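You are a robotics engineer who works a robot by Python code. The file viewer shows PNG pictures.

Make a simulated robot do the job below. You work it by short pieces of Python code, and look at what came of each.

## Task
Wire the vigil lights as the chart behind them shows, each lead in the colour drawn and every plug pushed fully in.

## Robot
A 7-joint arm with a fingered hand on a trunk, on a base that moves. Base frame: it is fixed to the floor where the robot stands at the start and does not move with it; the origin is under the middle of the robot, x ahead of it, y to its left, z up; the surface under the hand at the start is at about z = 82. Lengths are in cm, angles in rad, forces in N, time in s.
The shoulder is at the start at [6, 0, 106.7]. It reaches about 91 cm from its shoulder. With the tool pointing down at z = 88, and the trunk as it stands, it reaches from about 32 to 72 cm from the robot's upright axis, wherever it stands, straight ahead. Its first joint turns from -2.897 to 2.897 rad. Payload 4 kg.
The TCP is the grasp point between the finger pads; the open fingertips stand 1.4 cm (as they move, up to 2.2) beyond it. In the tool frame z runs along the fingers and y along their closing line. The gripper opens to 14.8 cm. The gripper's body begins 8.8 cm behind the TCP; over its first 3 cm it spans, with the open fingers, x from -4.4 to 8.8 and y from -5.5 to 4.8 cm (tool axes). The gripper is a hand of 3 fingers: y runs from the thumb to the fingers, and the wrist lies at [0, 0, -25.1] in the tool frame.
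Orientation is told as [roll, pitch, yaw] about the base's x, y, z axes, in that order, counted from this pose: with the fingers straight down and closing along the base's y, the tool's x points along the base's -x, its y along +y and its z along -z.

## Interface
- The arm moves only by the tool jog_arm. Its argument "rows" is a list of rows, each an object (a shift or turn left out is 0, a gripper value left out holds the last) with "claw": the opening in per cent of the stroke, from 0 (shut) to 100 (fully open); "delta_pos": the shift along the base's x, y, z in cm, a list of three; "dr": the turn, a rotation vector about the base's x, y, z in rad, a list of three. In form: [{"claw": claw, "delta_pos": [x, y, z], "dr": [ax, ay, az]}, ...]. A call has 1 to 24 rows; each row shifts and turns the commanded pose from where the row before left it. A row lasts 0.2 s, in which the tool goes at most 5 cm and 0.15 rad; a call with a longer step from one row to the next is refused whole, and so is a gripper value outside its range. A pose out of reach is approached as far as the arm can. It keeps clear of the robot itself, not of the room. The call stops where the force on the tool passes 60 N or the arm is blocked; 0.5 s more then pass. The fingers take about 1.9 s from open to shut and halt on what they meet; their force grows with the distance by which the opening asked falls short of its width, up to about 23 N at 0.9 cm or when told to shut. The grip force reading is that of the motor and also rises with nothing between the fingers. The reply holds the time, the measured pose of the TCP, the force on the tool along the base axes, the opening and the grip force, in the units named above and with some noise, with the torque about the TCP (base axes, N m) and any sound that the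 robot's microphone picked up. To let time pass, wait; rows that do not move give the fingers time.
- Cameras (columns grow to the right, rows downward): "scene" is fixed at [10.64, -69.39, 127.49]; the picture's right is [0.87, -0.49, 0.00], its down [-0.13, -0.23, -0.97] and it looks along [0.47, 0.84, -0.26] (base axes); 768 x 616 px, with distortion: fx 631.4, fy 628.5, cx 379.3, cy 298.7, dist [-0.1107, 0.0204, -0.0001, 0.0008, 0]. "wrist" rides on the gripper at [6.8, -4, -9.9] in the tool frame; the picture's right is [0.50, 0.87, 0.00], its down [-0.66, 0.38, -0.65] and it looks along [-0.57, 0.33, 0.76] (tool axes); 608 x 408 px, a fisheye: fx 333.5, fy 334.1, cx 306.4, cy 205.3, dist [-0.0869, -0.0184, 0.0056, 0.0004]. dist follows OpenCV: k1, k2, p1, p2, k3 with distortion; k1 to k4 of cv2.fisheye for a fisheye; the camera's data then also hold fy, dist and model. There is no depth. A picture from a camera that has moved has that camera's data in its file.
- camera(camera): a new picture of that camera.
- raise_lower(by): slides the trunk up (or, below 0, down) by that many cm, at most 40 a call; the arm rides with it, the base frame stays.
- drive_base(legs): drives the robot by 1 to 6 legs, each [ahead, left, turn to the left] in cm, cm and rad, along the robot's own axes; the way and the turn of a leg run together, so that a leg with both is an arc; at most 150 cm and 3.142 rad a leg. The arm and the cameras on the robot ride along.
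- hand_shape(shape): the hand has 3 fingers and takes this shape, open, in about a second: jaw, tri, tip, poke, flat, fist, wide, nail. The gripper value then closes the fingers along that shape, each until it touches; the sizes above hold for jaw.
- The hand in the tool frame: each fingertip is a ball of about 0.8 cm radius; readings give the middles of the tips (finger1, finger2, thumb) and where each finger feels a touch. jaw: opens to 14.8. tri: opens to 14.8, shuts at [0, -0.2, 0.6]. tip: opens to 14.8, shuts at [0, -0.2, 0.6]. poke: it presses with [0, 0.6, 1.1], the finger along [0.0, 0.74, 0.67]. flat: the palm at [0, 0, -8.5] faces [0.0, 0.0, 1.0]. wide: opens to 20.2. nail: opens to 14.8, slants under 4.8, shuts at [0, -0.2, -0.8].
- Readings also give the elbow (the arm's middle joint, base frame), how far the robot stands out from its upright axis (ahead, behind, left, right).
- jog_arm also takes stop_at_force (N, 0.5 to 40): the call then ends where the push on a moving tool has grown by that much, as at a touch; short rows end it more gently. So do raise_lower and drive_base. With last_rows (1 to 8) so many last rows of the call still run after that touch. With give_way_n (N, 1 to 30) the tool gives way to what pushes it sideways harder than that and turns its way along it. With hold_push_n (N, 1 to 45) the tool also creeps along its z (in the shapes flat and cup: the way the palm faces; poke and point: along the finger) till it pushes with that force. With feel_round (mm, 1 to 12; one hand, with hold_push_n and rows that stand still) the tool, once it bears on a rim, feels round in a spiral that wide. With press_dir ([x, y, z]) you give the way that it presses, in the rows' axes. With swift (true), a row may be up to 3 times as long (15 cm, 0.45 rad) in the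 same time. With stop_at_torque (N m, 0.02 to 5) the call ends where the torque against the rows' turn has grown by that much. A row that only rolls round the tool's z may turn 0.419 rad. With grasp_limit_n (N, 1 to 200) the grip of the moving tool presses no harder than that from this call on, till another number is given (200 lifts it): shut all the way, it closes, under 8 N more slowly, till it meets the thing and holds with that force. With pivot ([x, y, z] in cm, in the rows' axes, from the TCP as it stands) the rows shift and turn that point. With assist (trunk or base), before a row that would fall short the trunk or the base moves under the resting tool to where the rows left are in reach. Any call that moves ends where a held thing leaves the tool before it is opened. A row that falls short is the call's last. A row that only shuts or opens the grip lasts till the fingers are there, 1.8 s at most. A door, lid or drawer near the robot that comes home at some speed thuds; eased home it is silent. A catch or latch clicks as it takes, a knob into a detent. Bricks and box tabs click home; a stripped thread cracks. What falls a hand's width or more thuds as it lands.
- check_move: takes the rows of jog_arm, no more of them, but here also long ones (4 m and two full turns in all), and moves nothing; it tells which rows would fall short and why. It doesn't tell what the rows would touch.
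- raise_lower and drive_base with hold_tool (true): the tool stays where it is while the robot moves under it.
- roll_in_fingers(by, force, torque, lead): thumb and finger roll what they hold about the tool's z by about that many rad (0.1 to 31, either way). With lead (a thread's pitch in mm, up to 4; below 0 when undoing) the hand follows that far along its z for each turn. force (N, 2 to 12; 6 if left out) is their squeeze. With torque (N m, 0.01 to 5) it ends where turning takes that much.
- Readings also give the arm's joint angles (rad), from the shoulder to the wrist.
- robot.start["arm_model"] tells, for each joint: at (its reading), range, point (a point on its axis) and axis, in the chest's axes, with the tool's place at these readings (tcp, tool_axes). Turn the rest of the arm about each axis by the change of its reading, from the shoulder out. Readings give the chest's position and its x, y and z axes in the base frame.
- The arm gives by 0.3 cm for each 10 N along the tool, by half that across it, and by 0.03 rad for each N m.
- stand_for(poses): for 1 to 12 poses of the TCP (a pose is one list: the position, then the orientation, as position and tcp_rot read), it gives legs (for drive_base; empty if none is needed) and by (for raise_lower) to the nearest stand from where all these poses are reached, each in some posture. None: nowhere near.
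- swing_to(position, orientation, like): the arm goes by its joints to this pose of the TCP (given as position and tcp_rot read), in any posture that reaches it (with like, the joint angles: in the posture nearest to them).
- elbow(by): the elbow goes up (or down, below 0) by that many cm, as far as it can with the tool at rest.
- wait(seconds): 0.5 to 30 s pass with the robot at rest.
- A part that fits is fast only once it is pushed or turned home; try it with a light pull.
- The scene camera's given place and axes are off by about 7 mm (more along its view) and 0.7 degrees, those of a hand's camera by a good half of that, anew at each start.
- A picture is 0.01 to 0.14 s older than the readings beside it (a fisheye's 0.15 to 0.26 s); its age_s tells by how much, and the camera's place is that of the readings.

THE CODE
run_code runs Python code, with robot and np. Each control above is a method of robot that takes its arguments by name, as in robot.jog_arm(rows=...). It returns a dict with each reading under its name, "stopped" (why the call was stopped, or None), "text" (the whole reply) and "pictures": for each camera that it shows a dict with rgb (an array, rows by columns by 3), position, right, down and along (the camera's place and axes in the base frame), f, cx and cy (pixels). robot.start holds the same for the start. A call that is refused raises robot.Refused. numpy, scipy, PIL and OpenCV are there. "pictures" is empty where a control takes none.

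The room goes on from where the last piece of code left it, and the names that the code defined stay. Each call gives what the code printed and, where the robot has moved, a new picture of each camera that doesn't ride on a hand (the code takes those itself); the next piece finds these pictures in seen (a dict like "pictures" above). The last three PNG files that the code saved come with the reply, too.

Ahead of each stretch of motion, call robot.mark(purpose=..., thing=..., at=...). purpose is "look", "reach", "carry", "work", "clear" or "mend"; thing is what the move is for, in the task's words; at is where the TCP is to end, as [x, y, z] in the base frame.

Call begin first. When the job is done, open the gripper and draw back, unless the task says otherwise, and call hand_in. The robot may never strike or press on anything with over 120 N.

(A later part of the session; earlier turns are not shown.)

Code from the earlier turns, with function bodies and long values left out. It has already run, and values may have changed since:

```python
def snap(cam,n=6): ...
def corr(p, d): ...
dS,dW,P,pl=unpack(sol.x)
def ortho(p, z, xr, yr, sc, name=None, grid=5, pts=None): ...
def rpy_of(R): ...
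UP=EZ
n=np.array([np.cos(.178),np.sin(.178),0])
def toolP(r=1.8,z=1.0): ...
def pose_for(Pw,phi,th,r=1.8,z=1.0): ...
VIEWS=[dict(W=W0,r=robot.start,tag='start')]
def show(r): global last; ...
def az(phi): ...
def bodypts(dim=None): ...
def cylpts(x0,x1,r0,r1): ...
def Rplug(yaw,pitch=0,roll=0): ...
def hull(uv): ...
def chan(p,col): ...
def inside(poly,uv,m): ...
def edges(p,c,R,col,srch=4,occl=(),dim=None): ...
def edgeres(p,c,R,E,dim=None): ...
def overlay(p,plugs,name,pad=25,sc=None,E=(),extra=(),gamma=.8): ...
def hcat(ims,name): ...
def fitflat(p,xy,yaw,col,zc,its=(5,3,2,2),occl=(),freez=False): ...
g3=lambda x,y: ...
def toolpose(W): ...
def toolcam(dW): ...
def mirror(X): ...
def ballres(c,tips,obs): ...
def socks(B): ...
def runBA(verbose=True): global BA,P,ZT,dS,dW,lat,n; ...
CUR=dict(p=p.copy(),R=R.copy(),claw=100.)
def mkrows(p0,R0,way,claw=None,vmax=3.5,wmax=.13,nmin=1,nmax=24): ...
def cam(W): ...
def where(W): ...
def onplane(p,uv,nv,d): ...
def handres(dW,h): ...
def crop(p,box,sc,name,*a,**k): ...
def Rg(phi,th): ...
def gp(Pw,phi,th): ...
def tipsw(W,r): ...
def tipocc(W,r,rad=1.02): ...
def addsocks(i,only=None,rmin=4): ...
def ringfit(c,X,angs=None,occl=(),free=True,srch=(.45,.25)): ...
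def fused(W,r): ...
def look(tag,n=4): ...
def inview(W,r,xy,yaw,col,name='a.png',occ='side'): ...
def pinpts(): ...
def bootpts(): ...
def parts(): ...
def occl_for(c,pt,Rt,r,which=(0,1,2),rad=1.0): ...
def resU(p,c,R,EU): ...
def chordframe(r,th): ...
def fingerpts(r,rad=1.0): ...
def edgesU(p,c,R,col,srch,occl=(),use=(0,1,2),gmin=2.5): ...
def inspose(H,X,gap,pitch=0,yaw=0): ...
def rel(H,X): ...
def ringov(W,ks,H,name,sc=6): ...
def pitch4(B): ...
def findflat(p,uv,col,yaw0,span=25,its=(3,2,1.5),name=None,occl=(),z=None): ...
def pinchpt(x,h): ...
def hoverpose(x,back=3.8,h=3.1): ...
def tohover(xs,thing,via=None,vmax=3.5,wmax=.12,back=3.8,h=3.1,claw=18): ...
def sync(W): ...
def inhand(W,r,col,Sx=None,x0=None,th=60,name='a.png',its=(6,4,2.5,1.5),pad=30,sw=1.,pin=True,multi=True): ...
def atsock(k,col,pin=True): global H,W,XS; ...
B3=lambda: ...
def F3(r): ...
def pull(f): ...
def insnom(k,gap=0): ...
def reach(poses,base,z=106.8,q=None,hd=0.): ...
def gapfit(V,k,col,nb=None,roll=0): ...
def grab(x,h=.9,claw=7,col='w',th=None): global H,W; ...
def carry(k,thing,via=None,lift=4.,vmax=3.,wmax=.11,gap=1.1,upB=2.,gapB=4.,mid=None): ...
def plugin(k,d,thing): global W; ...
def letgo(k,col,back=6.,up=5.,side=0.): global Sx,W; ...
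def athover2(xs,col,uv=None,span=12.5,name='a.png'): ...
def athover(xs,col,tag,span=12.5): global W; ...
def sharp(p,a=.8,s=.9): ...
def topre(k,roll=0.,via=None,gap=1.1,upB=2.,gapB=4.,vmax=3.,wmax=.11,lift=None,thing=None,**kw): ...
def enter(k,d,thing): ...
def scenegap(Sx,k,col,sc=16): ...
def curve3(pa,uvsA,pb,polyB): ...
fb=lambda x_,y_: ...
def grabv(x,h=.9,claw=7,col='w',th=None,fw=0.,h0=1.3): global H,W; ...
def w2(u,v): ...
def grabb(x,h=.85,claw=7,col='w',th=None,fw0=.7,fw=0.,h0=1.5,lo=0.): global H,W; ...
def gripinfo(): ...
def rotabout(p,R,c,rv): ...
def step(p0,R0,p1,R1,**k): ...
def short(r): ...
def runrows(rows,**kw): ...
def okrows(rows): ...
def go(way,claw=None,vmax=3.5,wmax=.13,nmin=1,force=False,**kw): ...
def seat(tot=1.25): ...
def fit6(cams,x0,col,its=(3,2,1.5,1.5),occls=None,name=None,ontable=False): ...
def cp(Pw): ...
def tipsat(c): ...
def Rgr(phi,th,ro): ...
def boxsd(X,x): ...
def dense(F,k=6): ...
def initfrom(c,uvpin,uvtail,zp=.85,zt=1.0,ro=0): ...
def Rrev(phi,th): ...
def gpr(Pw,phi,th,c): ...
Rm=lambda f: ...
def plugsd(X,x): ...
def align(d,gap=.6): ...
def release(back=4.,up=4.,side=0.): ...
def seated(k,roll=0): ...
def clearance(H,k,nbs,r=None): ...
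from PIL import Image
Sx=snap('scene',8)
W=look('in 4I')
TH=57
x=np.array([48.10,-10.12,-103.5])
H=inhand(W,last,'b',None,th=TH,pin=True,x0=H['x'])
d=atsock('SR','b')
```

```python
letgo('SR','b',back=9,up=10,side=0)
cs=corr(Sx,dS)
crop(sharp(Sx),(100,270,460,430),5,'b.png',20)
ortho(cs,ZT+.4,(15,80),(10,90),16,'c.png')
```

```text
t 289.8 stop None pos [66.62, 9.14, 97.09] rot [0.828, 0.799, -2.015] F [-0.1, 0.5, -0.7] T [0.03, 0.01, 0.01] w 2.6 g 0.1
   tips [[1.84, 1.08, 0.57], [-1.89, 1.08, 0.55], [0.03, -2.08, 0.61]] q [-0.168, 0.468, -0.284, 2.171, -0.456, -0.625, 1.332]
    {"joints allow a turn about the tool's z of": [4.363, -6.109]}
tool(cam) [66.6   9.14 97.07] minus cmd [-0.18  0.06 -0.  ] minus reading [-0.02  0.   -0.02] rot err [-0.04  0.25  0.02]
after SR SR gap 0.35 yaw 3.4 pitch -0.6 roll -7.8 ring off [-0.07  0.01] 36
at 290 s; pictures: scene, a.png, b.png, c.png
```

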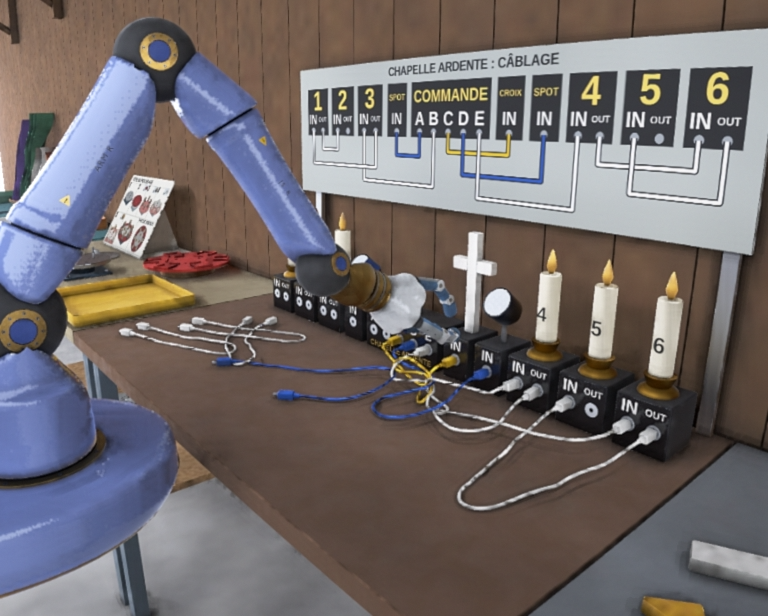

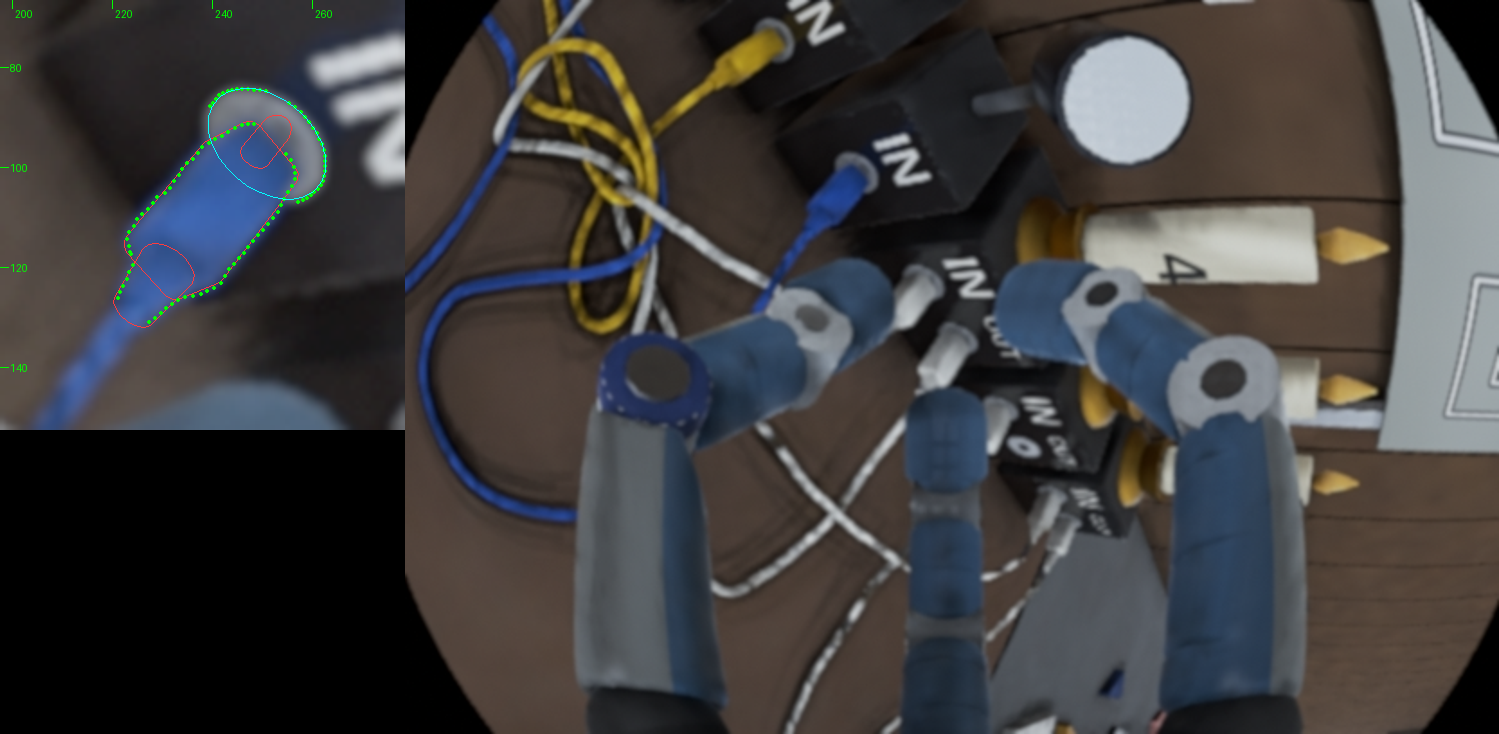

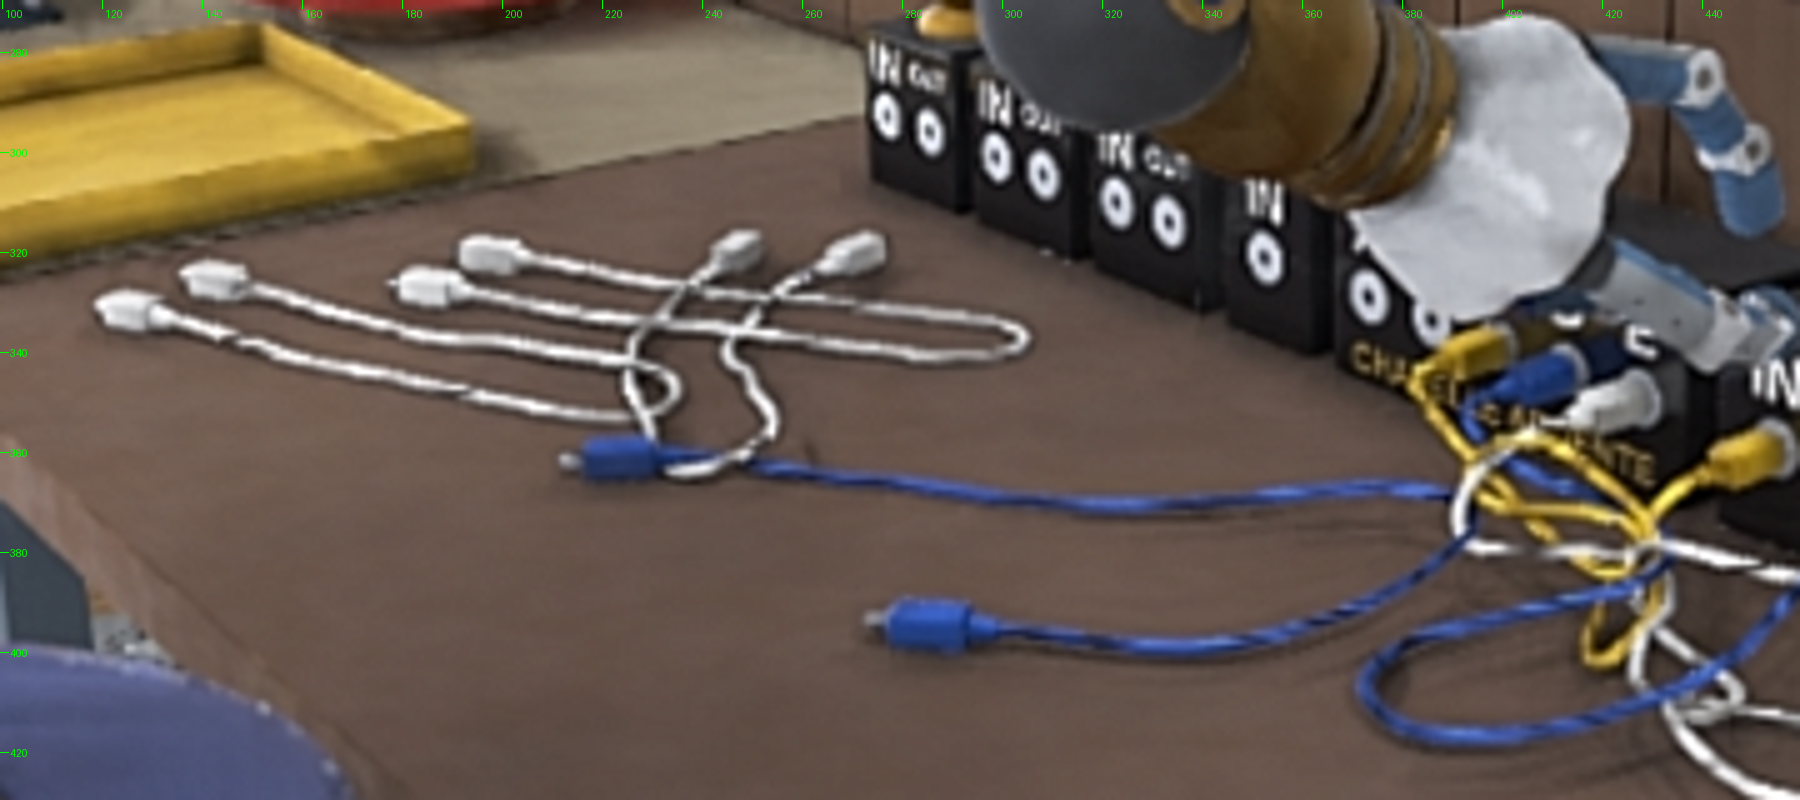

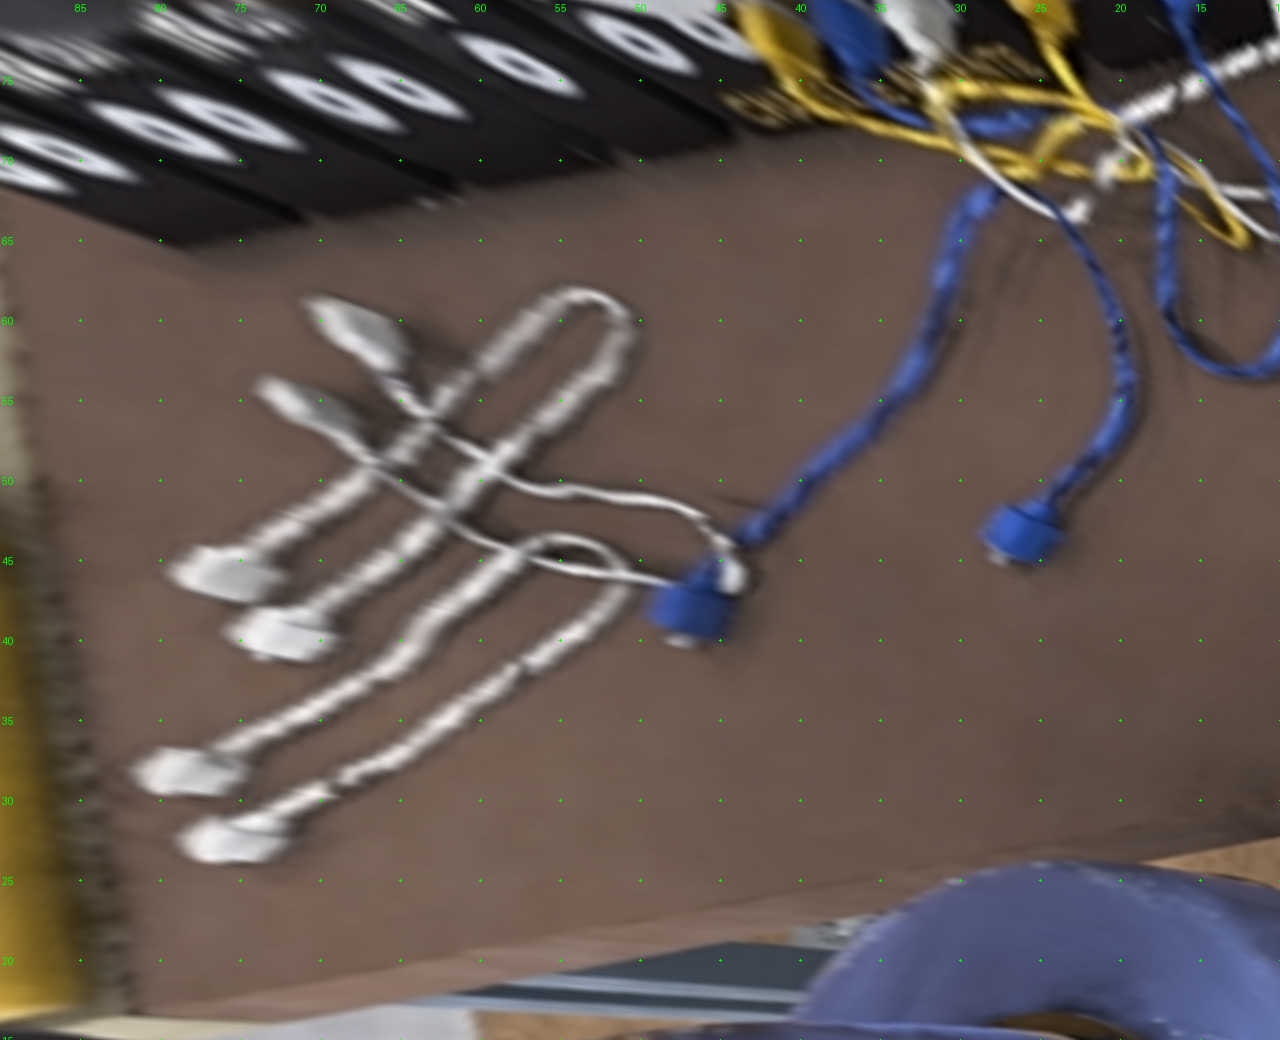

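```python
Sx=snap('scene',24); cs=corr(Sx,dS)
crop(sharp(Sx,1.0,.9),(205,308,285,372),20,'a.png',10)
crop(sharp(Sx,1.0,.9),(375,325,505,400),14,'b.png',10)
print([ (i,v['tag']) for i,v in enumerate(VIEWS)])
```

```text
[(0, 'start'), (1, 'pre w1'), (2, 'hover w1'), (3, 'down w1'), (4, 'grip w1'), (5, 'lift w1'), (6, 'down w1 b'), (7, 'grip w1 b'), (8, 'lift w1 b'), (9, 'pre 6O'), (10, 'in 6O'), (11, 'in 6O b'), (12, 'after 6O'), (13, 'hover w2'), (14, 'grip'), (15, 'pre 5I'), (16, 'in 5I'), (17, 'after 5I'), (18, 'drove'), (19, 'hover w3'), (20, 'grip'), (21, 'pre 4O'), (22, 'in 4O'), (23, 'after 4O'), (24, 'hover w4'), (25, 'grip'), (26, 'mid w4'), (27, 'pre 6I'), (28, 'in 6I'), (29, 'after 6I'), (30, 'hover y2'), (31, 'grip'), (32, 'pre C'), (33, 'in C'), (34, 'after C'), (35, 'hov y1'), (36, 'grip'), (37, 'grip y1b'), (38, 'regrip y1'), (39, 'grip'), (40, 'pre X'), (41, 'pre X b'), (42, 'ent X'), (43, 'ent X2'), (44, 'push X'), (45, 'pull X'), (46, 'after X'), (47, 'hov b2'), (48, 'grip'), (49, 'grip b2'), (50, 'lift b2'), (51, 'lift b2 firm'), (52, 'mid b2'), (53, 'mid b2 b'), (54, 'pre D'), (55, 'in D'), (56, 'after D'), (57, 'hov f2'), (58, 'press f2'), (59, 'drag f2'), (60, 'drag f2 b'), (61, 'above f2'), (62, 'pinch f2'), (63, 'drag2 f2'), (64, 'drag3 f2'), (65, 'front f2'), (66, 'backed'), (67, 'rev f2'), (68, 'wedge f2'), (69, 'wedge f2 b'), (70, 'swing f2'), (71, 'swing f2 b'), (72, 'rev grip f2'), (73, 'pulled f2'), (74, 'after pull f2'), (75, 'hov f2'), (76, 'grip f2'), (77, 'grip f2 b'), (78, 'shift f2'), (79, 'shift f2 b'), (80, 'grip f2 c'), (81, 'pre E'), (82, 'pre E'), (83, 'in E'), (84, 'after E'), (85, 'drove fwd'), (86, 'hov f1'), (87, 'grip'), (88, 'pre 4I'), (89, 'pre 4I'), (90, 'in 4I'), (91, 'pre 4I'), (92, 'in 4I'), (93, 'after 4I'), (94, 'hover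 b1'), (95, 'grip'), (96, 'pre SR'), (97, 'in SR'), (98, 'after SR')]
at 290 s; pictures: a.png, b.png
```

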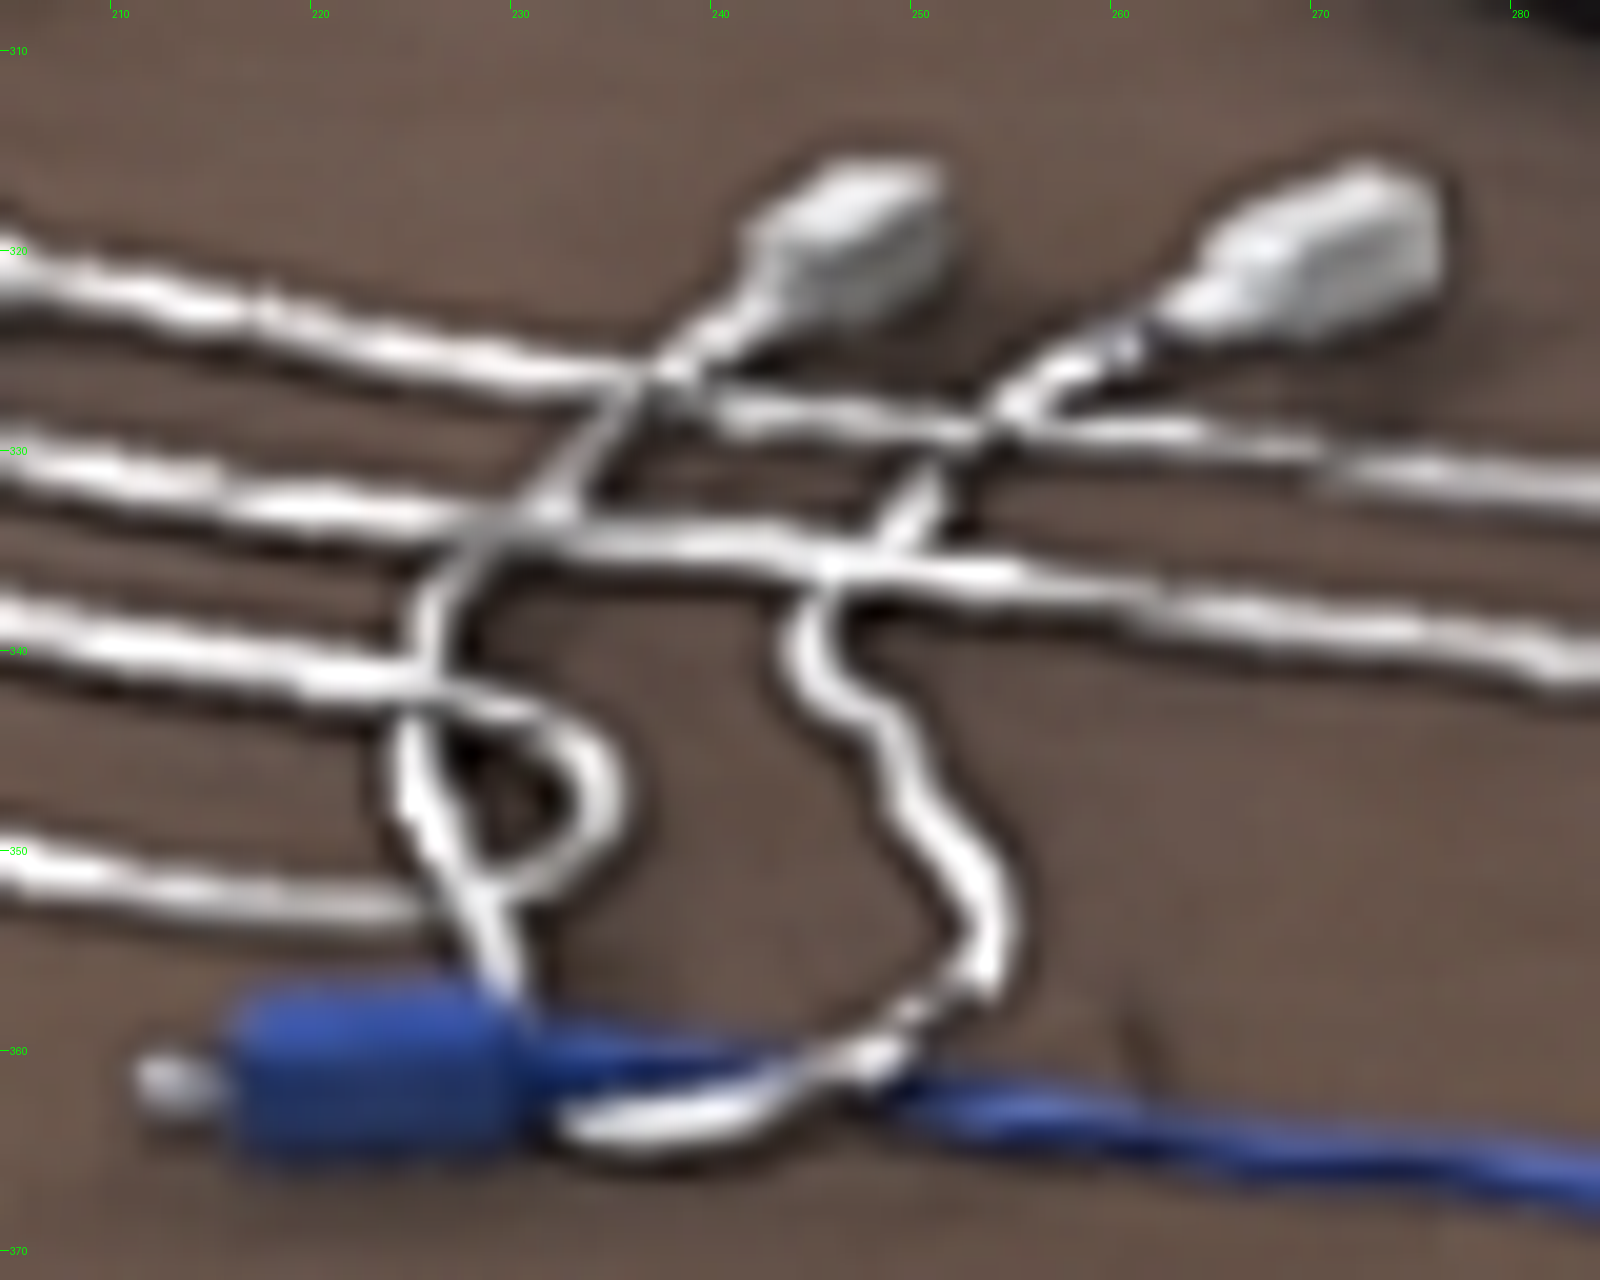

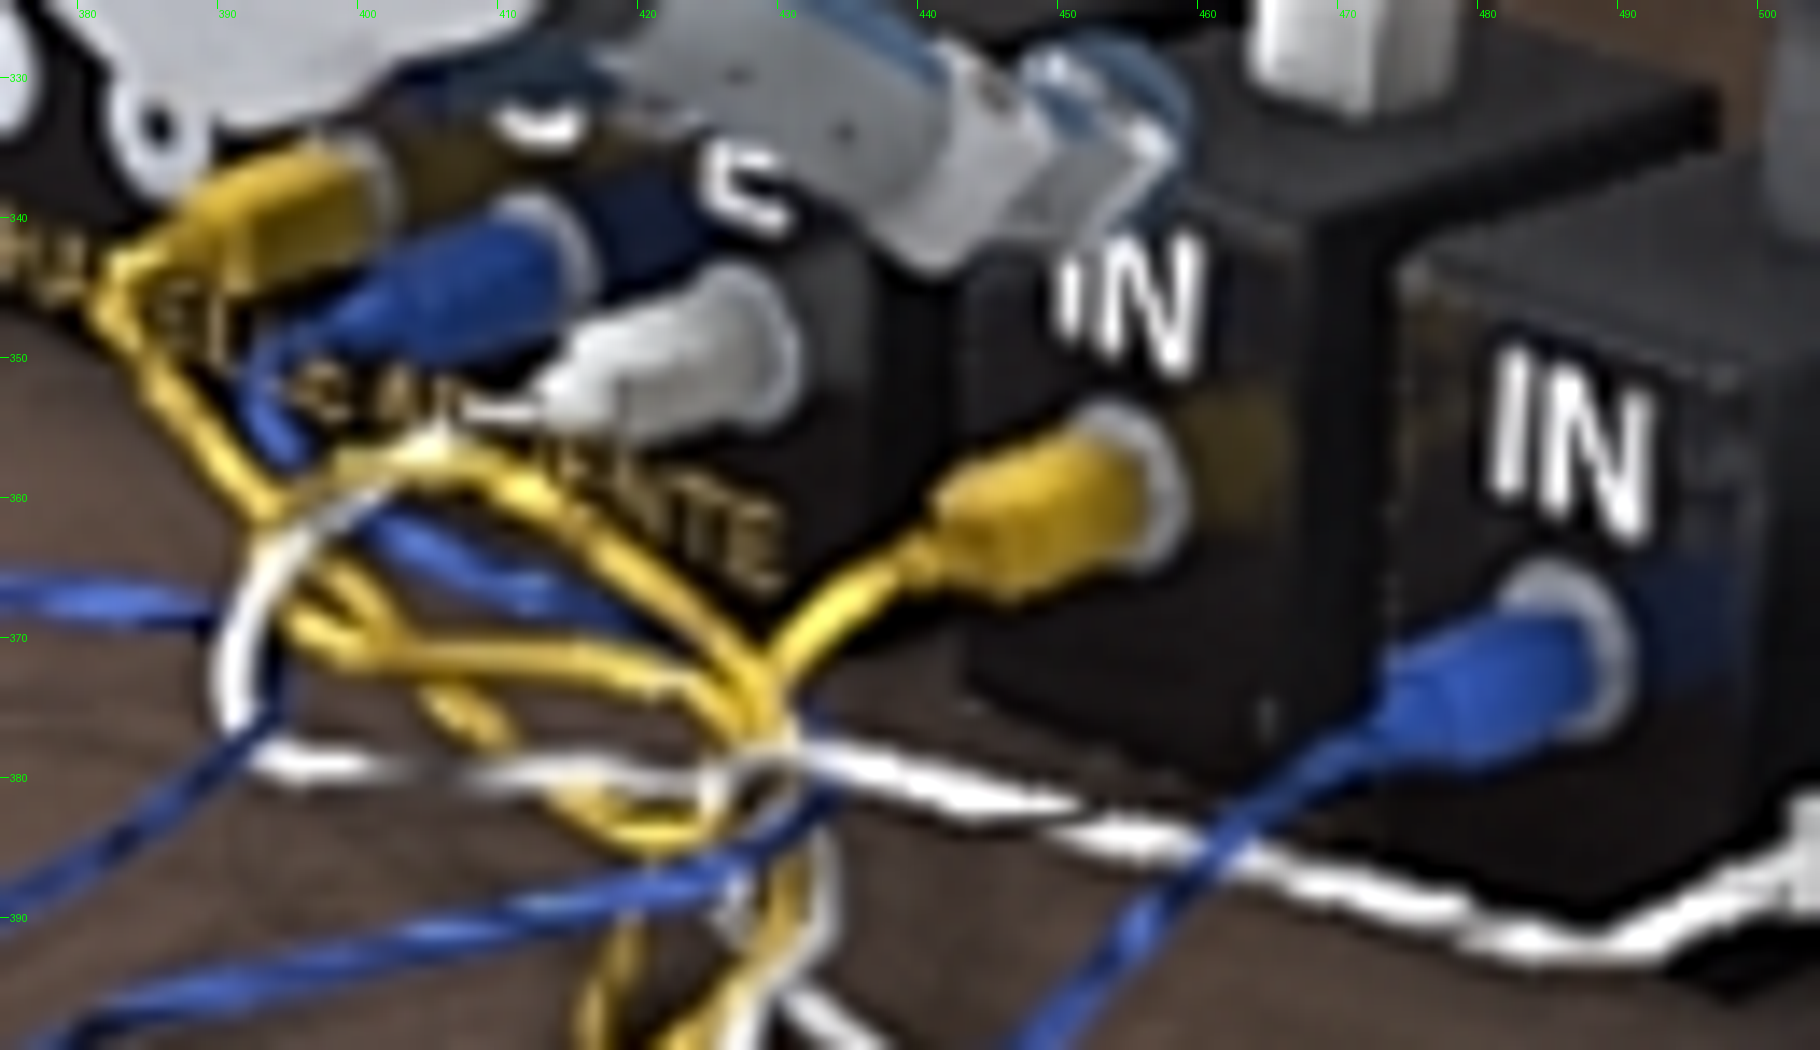

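```python
PL={}
ims=[]
for nm,uv,col,yw in [('b3',(285,394.5),'b',145),('b4',(223,361),'b',140),('9r',(270.5,320.3),'w',45),('9l',(247,319.5),'w',45),('8f',(197,320.5),'w',125),('8n',(185,326.5),'w',125),('7f',(142,325.5),'w',115),('7n',(125,331.5),'w',115)]:
    PL[nm],im=findflat(cs,uv,col,yw,span=12.5,its=(2,1.5,1)); ims.append(im.resize((450,int(450*im.height/im.width))))
hcat(ims[:4],'a.png'); hcat(ims[4:],'b.png')
print({k:last[k] for k in last if 'chest' in k or 'base' in k or 'stands' in k})
```

```text
plug [ 46.39  25.61 144.99] score 52/65 rms 0.31
plug [ 41.62  46.13 156.63] score 47/56 rms 0.29
plug [59.09 66.66 31.46] score 35/39 rms 0.20
plug [54.19 69.65 46.43] score 33/38 rms 0.24
plug [ 43.87  74.95 137.27] score 38/45 rms 0.28
plug [ 40.2   71.45 128.73] score 39/45 rms 0.24
plug [ 31.65  77.09 121.17] score 37/40 rms 0.18
plug [ 27.46  74.48 123.16] score 36/41 rms 0.24
{'stands out': [67.5, 30.7, 34.2, 29.9], 'chest position': [1.72, 9.05, 106.49], 'chest axes': [[1.0, 0.0002, -0.0002], [-0.0002, 1.0, 0.0], [0.0002, 0.0, 1.0]]}
at 290 s; pictures: a.png, b.png
```

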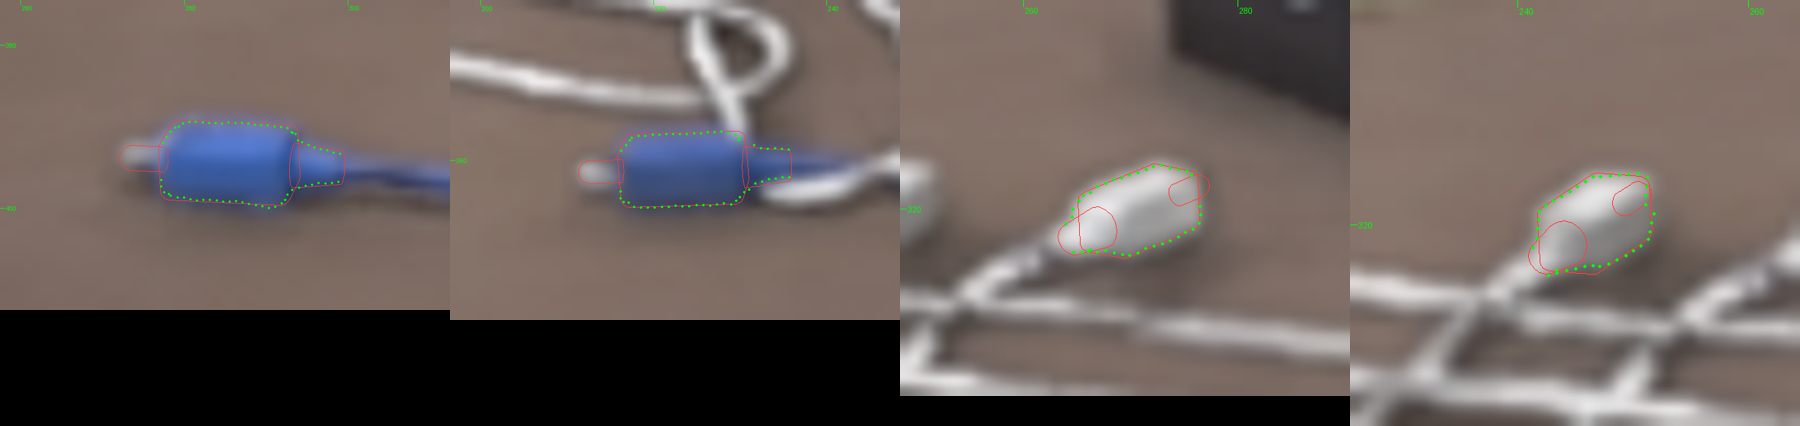

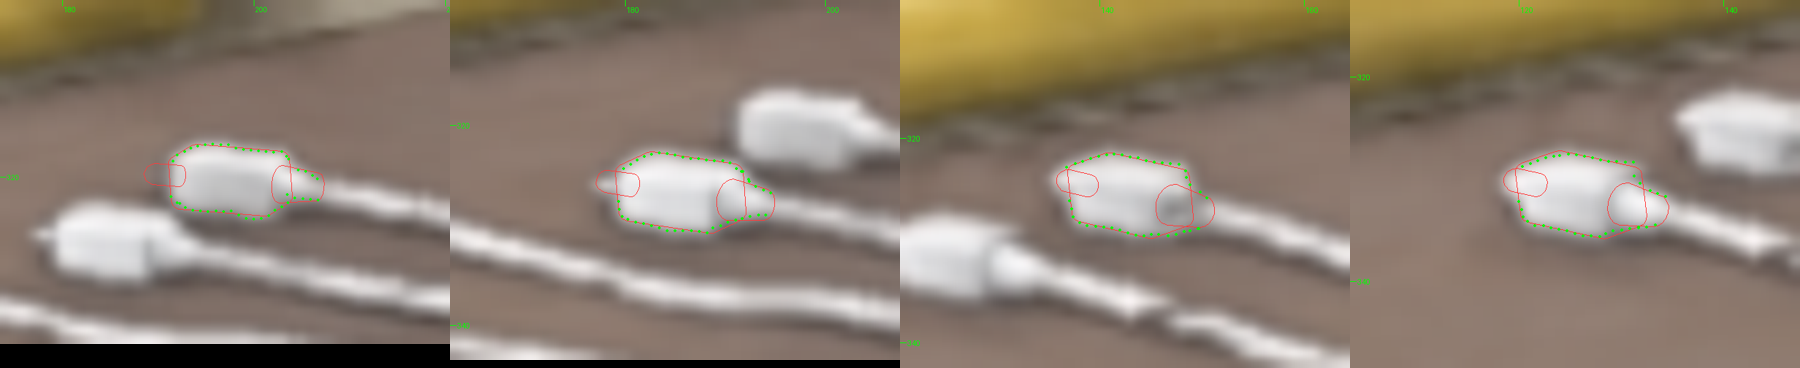

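```python
def G(nm,th=55): return gp(pinchpt(PL[nm],.9),PL[nm][2],th)
def S(k,th=55,up=0,back=2.2): return gp(P[k]-n*back+UP*up,10.69,th)
def M(nm,k,th=55):
    return gp(np.r_[(PL[nm][:2]+P[k][:2]-n[:2]*6)/2,92],(PL[nm][2]+10.69)/2,th)
seq=[]
for nm,k in [('9r','B'),('9l','3I'),('8f','3O'),('8n','1I'),('7f','2I'),('7n','1O'),('b4','SL'),('b3','A')]:
    seq+=[('  m',M(nm,k)),(nm,G(nm)),('  m',M(nm,k)),(k,S(k))]
for s in (14,20,28):
    b=np.array([1.72,9.05])+lat[:2]*s; print('s',s,b)
    reach([('cur',(CUR['p']+lat*s,CUR['R']))]+seq,b,z=106.5)
print(robot.start['arm_model'])
```

```text
s 14 [-0.88 22.81]
  cur   [-0.17  0.47 -0.29  2.17 -0.45 -0.62  1.33] 
    m   [-0.7   0.64 -0.25  1.91  0.06 -0.34  1.19] 
  9r    [-0.91  0.93 -0.23  1.68  0.19 -0.4   1.15] 
    m   [-0.7   0.64 -0.25  1.91  0.06 -0.34  1.19] 
  B     [-0.37  0.82 -0.19  1.79 -0.1  -0.42  1.28] 
    m   [-0.96  0.7  -0.32  1.79  0.22 -0.26  1.12] 
  9l    [-0.76  0.88 -0.03  1.77 -0.15 -0.47  1.16] 
    m   [-0.96  0.7  -0.31  1.79  0.22 -0.26  1.12] 
  3I    [-1.05  1.02 -0.6   1.54  0.57 -0.15  1.19] 
    m   [ 0.34  1.25  1.3   1.74 -1.33  0.3   1.1 ] 
  8f    [-0.5   1.71  1.75  0.22 -0.82  1.59 -0.67] ERR 0.01
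    m   [-2.86  2.06  1.29  0.03 -1.48  1.93 -3.  ] ERR 3.37
  3O    [-2.86  2.06  1.34  0.03 -1.53  2.   -3.  ] ERR 3.51
    m   [-2.86  2.06  1.42  0.03 -1.54  1.93 -3.  ] ERR 3.39
  8n    [-2.86  2.06  1.54  0.03 -1.52  1.9  -3.  ] ERR 3.53
    m   [-2.86  2.06  1.56  0.03 -1.55  1.92 -3.  ] ERR 3.49
  1I    [-2.86  2.06  1.56  0.03 -1.56  1.96 -3.  ] ERR 3.72
    m   [-2.86  2.02  1.56  0.03 -1.57  1.89 -3.  ] ERR 3.37
  7f    [-2.86  1.77  1.29  0.03 -1.84  1.71 -3.  ] ERR 3.15
    m   [-2.86  1.99  1.74  0.03 -1.37  1.6  -3.  ] ERR 3.83
  2I    [-2.86  2.06  1.56  0.03 -1.55  1.96 -3.  ] ERR 3.65
    m   [-2.86  2.05  1.56  0.03 -1.56  1.92 -3.  ] ERR 3.31
  7n    [-2.86  1.71  1.45  0.03 -1.68  1.77 -3.  ] ERR 3.24
    m   [-2.86  1.91  1.78  0.03 -1.33  1.68 -3.  ] ERR 3.86
  1O    [-2.86  2.06  1.54  0.03 -1.56  1.98 -3.  ] ERR 3.67
    m   [-2.86  2.03  1.57  0.03 -1.55  1.92 -3.  ] ERR 3.43
  b4    [-2.86  1.64  2.05  0.03 -1.09  1.55 -3.  ] ERR 4.60
    m   [-2.86  1.68  2.42  0.03 -0.56  0.81 -3.  ] ERR 5.46
  SL    [-2.86  2.06  1.46  0.03 -1.56  2.   -3.  ] ERR 3.55
    m   [-2.86  2.06  1.52  0.03 -1.54  1.97 -3.  ] ERR 3.39
  b3    [-2.86  1.93  1.56  0.03 -1.56  1.79 -3.  ] ERR 3.74
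    m   [-2.86  2.06  1.39  0.03 -1.72  1.27 -3.  ] ERR 3.71
  A     [-2.86  2.06  1.54  0.03 -1.56  2.   -3.  ] ERR 3.60
s 20 [-1.99 28.7 ]
  cur   [-0.17  0.47 -0.29  2.17 -0.45 -0.62  1.33] 
    m   [-0.51  0.6  -0.18  1.96 -0.17 -0.38  1.29] 
  9r    [-0.77  0.88 -0.18  1.81  0.01 -0.49  1.21] 
    m   [-0.51  0.6  -0.18  1.96 -0.17 -0.38  1.29] 
  B     [-0.21  0.82 -0.16  1.79 -0.32 -0.44  1.38] 
    m   [-0.78  0.64 -0.23  1.9   0.01 -0.34  1.21] 
  9l    [-0.65  0.84 -0.03  1.89 -0.31 -0.56  1.23] 
    m   [-0.78  0.64 -0.23  1.9   0.01 -0.34  1.2 ] 
  3I    [-0.88  0.93 -0.46  1.66  0.35 -0.27  1.23] 
    m   [ 0.02  0.74  0.48  1.79 -1.77 -0.48  1.95] 
  8f    [-0.42  1.37  0.31  0.71 -2.54 -1.44  2.13] 
    m   [ 0.04  0.74  0.51  1.79 -1.79 -0.46  1.95] 
  3O    [-0.69  0.87 -0.3   1.71  0.34 -0.34  1.08] 
    m   [-0.05  0.82  0.74  1.8  -1.03 -0.14  1.3 ] 
  8n    [ 0.17  1.79  1.62  1.32 -0.9   1.18 -0.24] 
    m   [-0.09  0.8   0.68  1.8  -1.12 -0.18  1.43] 
  1I    [-1.33  1.37 -1.05  1.11  0.65  0.29  1.61] 
    m   [-0.29  0.62  0.41  1.99 -0.81 -0.37  1.32] 
  7f    [-0.35  0.98  0.44  1.67 -2.17 -0.75  1.86] 
    m   [-0.24  0.64  0.48  1.99 -0.77 -0.34  1.25] 
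  2I    [-1.16  1.11 -0.72  1.45  0.83 -0.05  1.06] 
    m   [-0.31  0.61  0.47  2.03 -0.65 -0.36  1.17] 
  7n    [-0.24  0.95  0.56  1.85 -2.2  -0.64  1.79] 
    m   [-0.26  0.63  0.52  2.03 -0.6  -0.34  1.09] 
  1O    [-1.35  1.36 -1.09  1.27  1.13  0.23  1.13] 
    m   [ 0.93  1.6   1.62  1.78 -0.93  0.87  0.21] 
  b4    [ 0.45  1.75  1.59  1.22 -0.84  1.86 -0.79] 
    m   [ 0.93  1.6   1.62  1.78 -0.93  0.87  0.21] 
  SL    [-0.36  0.82 -0.04  1.78  0.24 -0.41  0.93] 
    m   [ 0.67  0.82  0.5   1.63 -2.41 -1.    2.05] 
  b3    [ 0.27  1.24  0.04  0.94 -2.86 -1.87  1.37] 
    m   [ 0.38  0.76  0.08  1.63 -2.13 -1.17  1.89] 
  A     [-0.25  0.81 -0.1   1.8  -0.11 -0.42  1.21] 
s 28 [-3.47 36.56]
  cur   [-0.17  0.47 -0.29  2.17 -0.45 -0.62  1.33] 
    m   [-0.28  0.58 -0.12  1.99 -0.48 -0.43  1.43] 
  9r    [-0.58  0.83 -0.14  1.92 -0.21 -0.58  1.28] 
    m   [-0.28  0.58 -0.12  1.99 -0.48 -0.43  1.43] 
  B     [-0.01  0.84 -0.12  1.72 -0.62 -0.46  1.54] 
    m   [-0.55  0.58 -0.15  2.   -0.27 -0.41  1.32] 
  9l    [-0.48  0.8  -0.04  1.99 -0.52 -0.65  1.29] 
    m   [-0.55  0.58 -0.15  2.   -0.27 -0.41  1.32] 
  3I    [-0.65  0.86 -0.35  1.76  0.08 -0.37  1.32] 
    m   [-0.02  0.67  0.2   1.82 -1.75 -0.73  1.91] 
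  8f    [-0.32  1.25  0.17  0.93 -2.45 -1.47  1.95] 
    m   [ 0.    0.68  0.23  1.82 -1.76 -0.72  1.91] 
  3O    [-0.48  0.83 -0.23  1.78  0.03 -0.4   1.23] 
    m   [-0.06  0.68  0.47  1.91 -1.4  -0.4   1.7 ] 
  8n    [-0.17  1.05  0.28  1.42 -2.43 -1.17  1.84] 
    m   [-0.02  0.69  0.52  1.91 -1.41 -0.38  1.69] 
  1I    [-1.23  1.17 -0.82  1.39  0.75  0.03  1.24] 
    m   [-0.06  0.58  0.46  2.09 -1.07 -0.44  1.43] 
  7f    [-0.21  0.91  0.39  1.8  -2.17 -0.83  1.73] 
    m   [-0.02  0.59  0.51  2.09 -1.06 -0.42  1.4 ] 
  2I    [-0.85  0.92 -0.39  1.63  0.6  -0.27  0.97] 
    m   [-0.08  0.56  0.49  2.15 -0.93 -0.44  1.32] 
  7n    [-0.14  0.87  0.44  1.97 -2.16 -0.77  1.63] 
    m   [-0.04  0.57  0.55  2.15 -0.91 -0.41  1.28] 
  1O    [-1.05  1.03 -0.57  1.5   0.92 -0.15  0.83] 
    m   [ 0.58  0.8   0.51  1.67 -2.4  -0.98  2.04] 
  b4    [ 0.04  1.14  0.11  1.17 -2.86 -1.72  1.42] 
    m   [ 0.28  0.74  0.09  1.67 -2.12 -1.15  1.87] 
  SL    [-0.24  0.81 -0.11  1.79 -0.16 -0.43  1.24] 
    m   [ 0.55  0.87  0.16  1.41 -2.29 -1.28  1.96] 
  b3    [ 0.36  1.48 -0.03  0.43 -2.86 -2.01  1.32] ERR 0.20
    m   [ 0.58  0.87  0.2   1.41 -2.32 -1.26  1.98] 
  A     [ 0.06  0.82  0.08  1.76 -0.31 -0.4   1.17] 
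{'at': [0.37071, -0.20159, 0.28013, 1.89455, 0.05585, 1.44094, -1.67412], 'range': [[-2.86234, 2.86234], [-1.46608, 2.05949], [-2.56563, 2.56563], [0.03491, 2.56563], [-2.86234, 2.86234], [-2.00713, 2.00713], [-3.00197, 3.00197]], 'point': [[6.0, -0.01, -16.17], [6.0, -0.01, 0.02], [4.12, 0.72, 9.91], [3.29, 2.13, 33.7], [13.99, 1.22, 35.98], [35.68, -1.02, 33.13], [35.68, -1.02, 26.13]], 'axis': [[0.0, 0.0001, -1.0], [0.3622, 0.9321, 0.0001], [-0.1866, 0.0724, 0.9798], [0.0957, 0.9939, -0.0553], [0.9863, -0.1021, -0.1293], [0.103, 0.9947, 0.0001], [0.0001, 0.0001, -1.0]], 'slides': [False, False, False, False, False, False, False], 'tcp': [35.68, -1.02, 8.07], 'tool_axes': [[-1.0, -0.0001, -0.0001], [-0.0001, 1.0, 0.0001], [0.0001, 0.0001, -1.0]]}
at 290 s; pictures: none, as the robot has not moved
```

```python
TH=57
robot.mark(purpose='reach',thing='white lead for B to candle 3 IN',at=G('9r',TH)[0].tolist())
s=26
r=show(robot.drive_base(legs=[[float(lat[0]*s),float(lat[1]*s),0.]]))
print(r['chest position'],r['chest axes'])
W=look('drove left'); where(W); sync(W)
Image.fromarray((255*(W['rgb']/255.)**.8).astype(np.uint8)).resize((1520,1020),Image.BICUBIC).save('c.png')
```

```text
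t 292.1 stop None pos [61.93, 34.72, 96.99] rot [0.825, 0.797, -2.016] F [0.1, 0.4, -0.3] T [-0.02, -0.01, 0.02] w 2.6 g 0.1
   tips [[1.84, 1.08, 0.57], [-1.89, 1.08, 0.55], [0.03, -2.08, 0.61]] q [-0.166, 0.469, -0.284, 2.169, -0.456, -0.623, 1.332]
[-3.09, 34.63, 106.55] [[1.0, 0.0, -0.0006], [0.0, 1.0, 0.0006], [0.0006, -0.0006, 1.0]]
tool(cam) [61.94 34.65 96.97] minus cmd [-4.66 25.51 -0.1 ] minus reading [ 0.01 -0.07 -0.02] rot err [-0.    0.02  0.01]
at 292 s; pictures: scene, c.png
```

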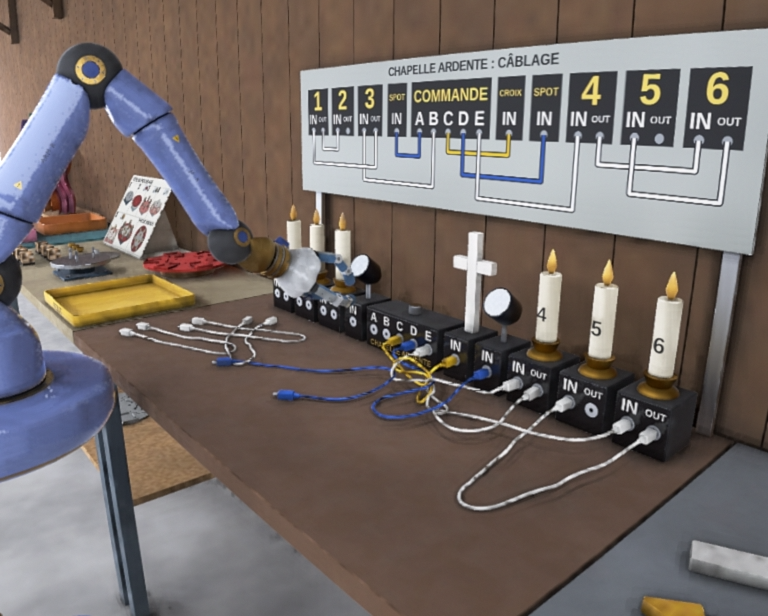

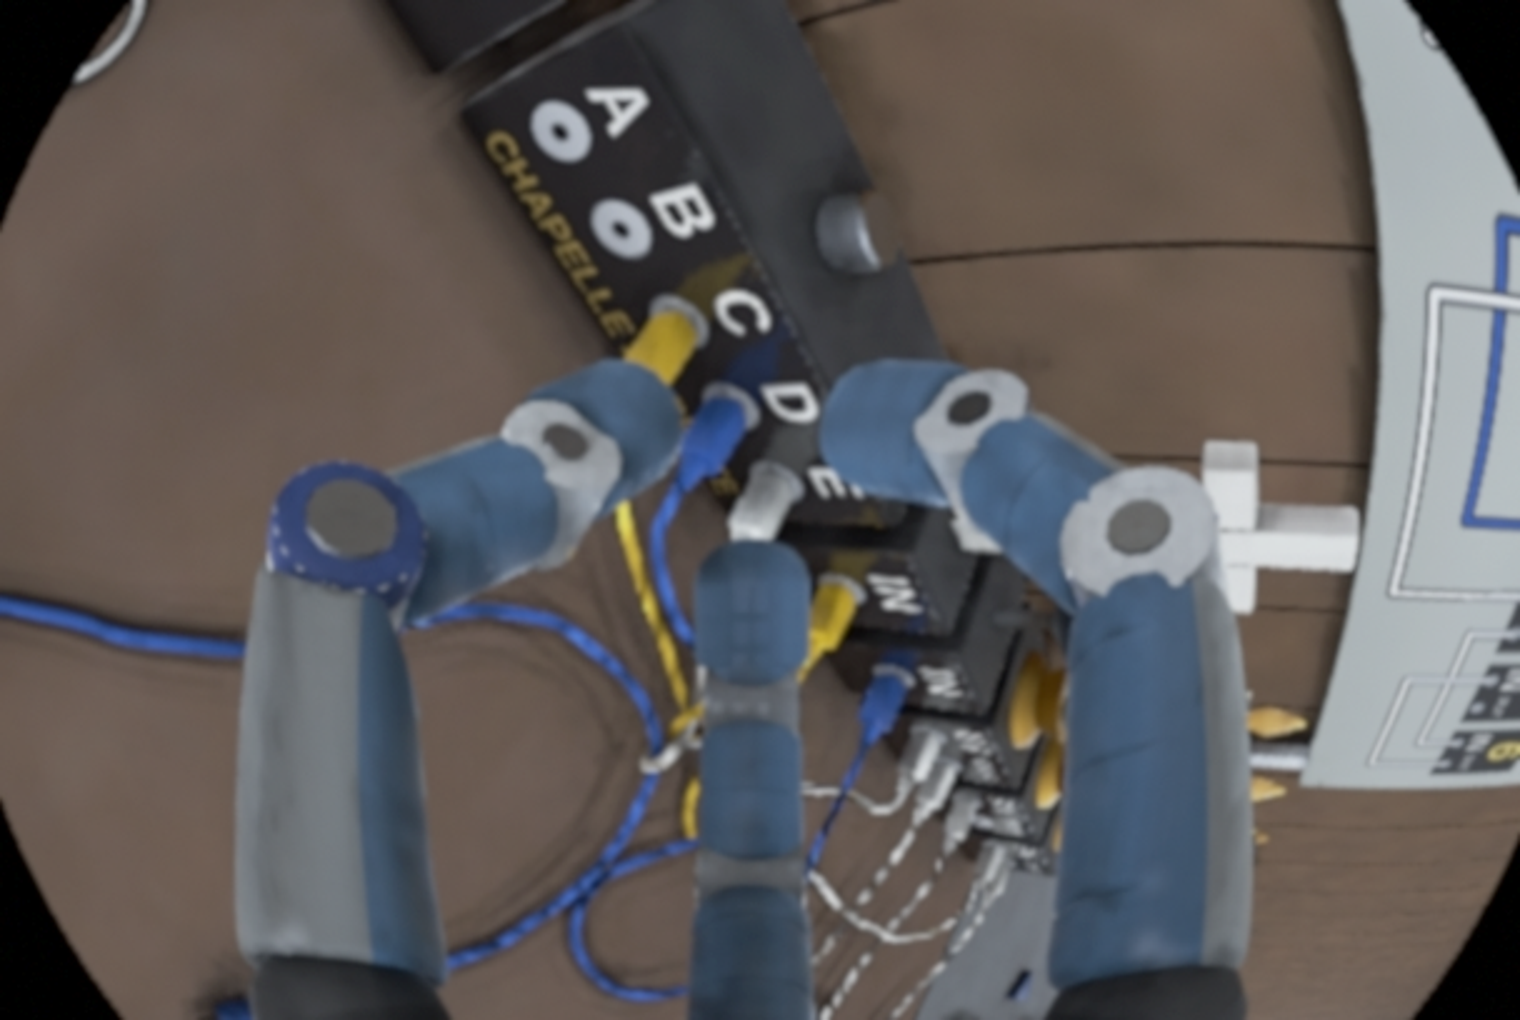

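```python
def gclear(x,others,th=None,h=.86,claw=18,ro=0):
    th=th or TH; p_,R_=gp(pinchpt(x,h),x[2],th)
    Fp=fingerpts(dict(fingertips=tipsat(claw)),.9); X=np.concatenate([dense(F,8) for F in Fp])@R_.T+p_
    return [round(float(plugsd(X,np.r_[o[:2],ZT+.68,o[2],0,0]).min()),2) for o in others],round(float(X[:,2].min()-ZT),2)
for a,b in [('9r','9l'),('8f','8n'),('8n','8f'),('7f','7n'),('7n','7f')]:
    print(a,[ (th,gclear(PL[a],[PL[b]],th)) for th in (50,54,57)])
TH=55
xs=PL['9r']
r=tohover(xs,'white lead for B to candle 3 IN, first plug',via=[gp([56,52,93],20,TH)],h=3.6,back=3)
x=athover(xs,'w','hover 9r')
```

```text
9r [(50, ([0.06], -0.33)), (54, ([-0.08], -0.33)), (57, ([-0.06], -0.35))]
8f [(50, ([1.29], -0.33)), (54, ([1.29], -0.33)), (57, ([1.27], -0.35))]
8n [(50, ([1.15], -0.33)), (54, ([1.12], -0.33)), (57, ([1.1], -0.35))]
7f [(50, ([0.75], -0.33)), (54, ([0.68], -0.33)), (57, ([0.63], -0.35))]
7n [(50, ([0.52], -0.33)), (54, ([0.45], -0.33)), (57, ([0.42], -0.35))]
t 294.9 stop None pos [55.94, 64.86, 86.81] rot [0.619, 0.783, -1.81] F [0.3, -0.5, -0.1] T [-0.04, -0.01, 0.0] w 2.6 g 0.1
   tips [[1.84, 1.08, 0.57], [-1.89, 1.08, 0.55], [0.03, -2.08, 0.61]] q [-0.604, 0.716, -0.113, 2.037, -0.115, -0.571, 1.189]
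    {"joints allow a turn about the tool's z of": [4.189, -6.109]}
tool(cam) [55.95 64.89 86.81] minus cmd [-0.09  0.1   0.18] minus reading [0.01 0.03 0.  ] rot err [-0.13  0.05 -0.3 ]
plug [59.2  66.84 33.78] score 39/71 rms 0.57
at 295 s; pictures: scene, a.png
```

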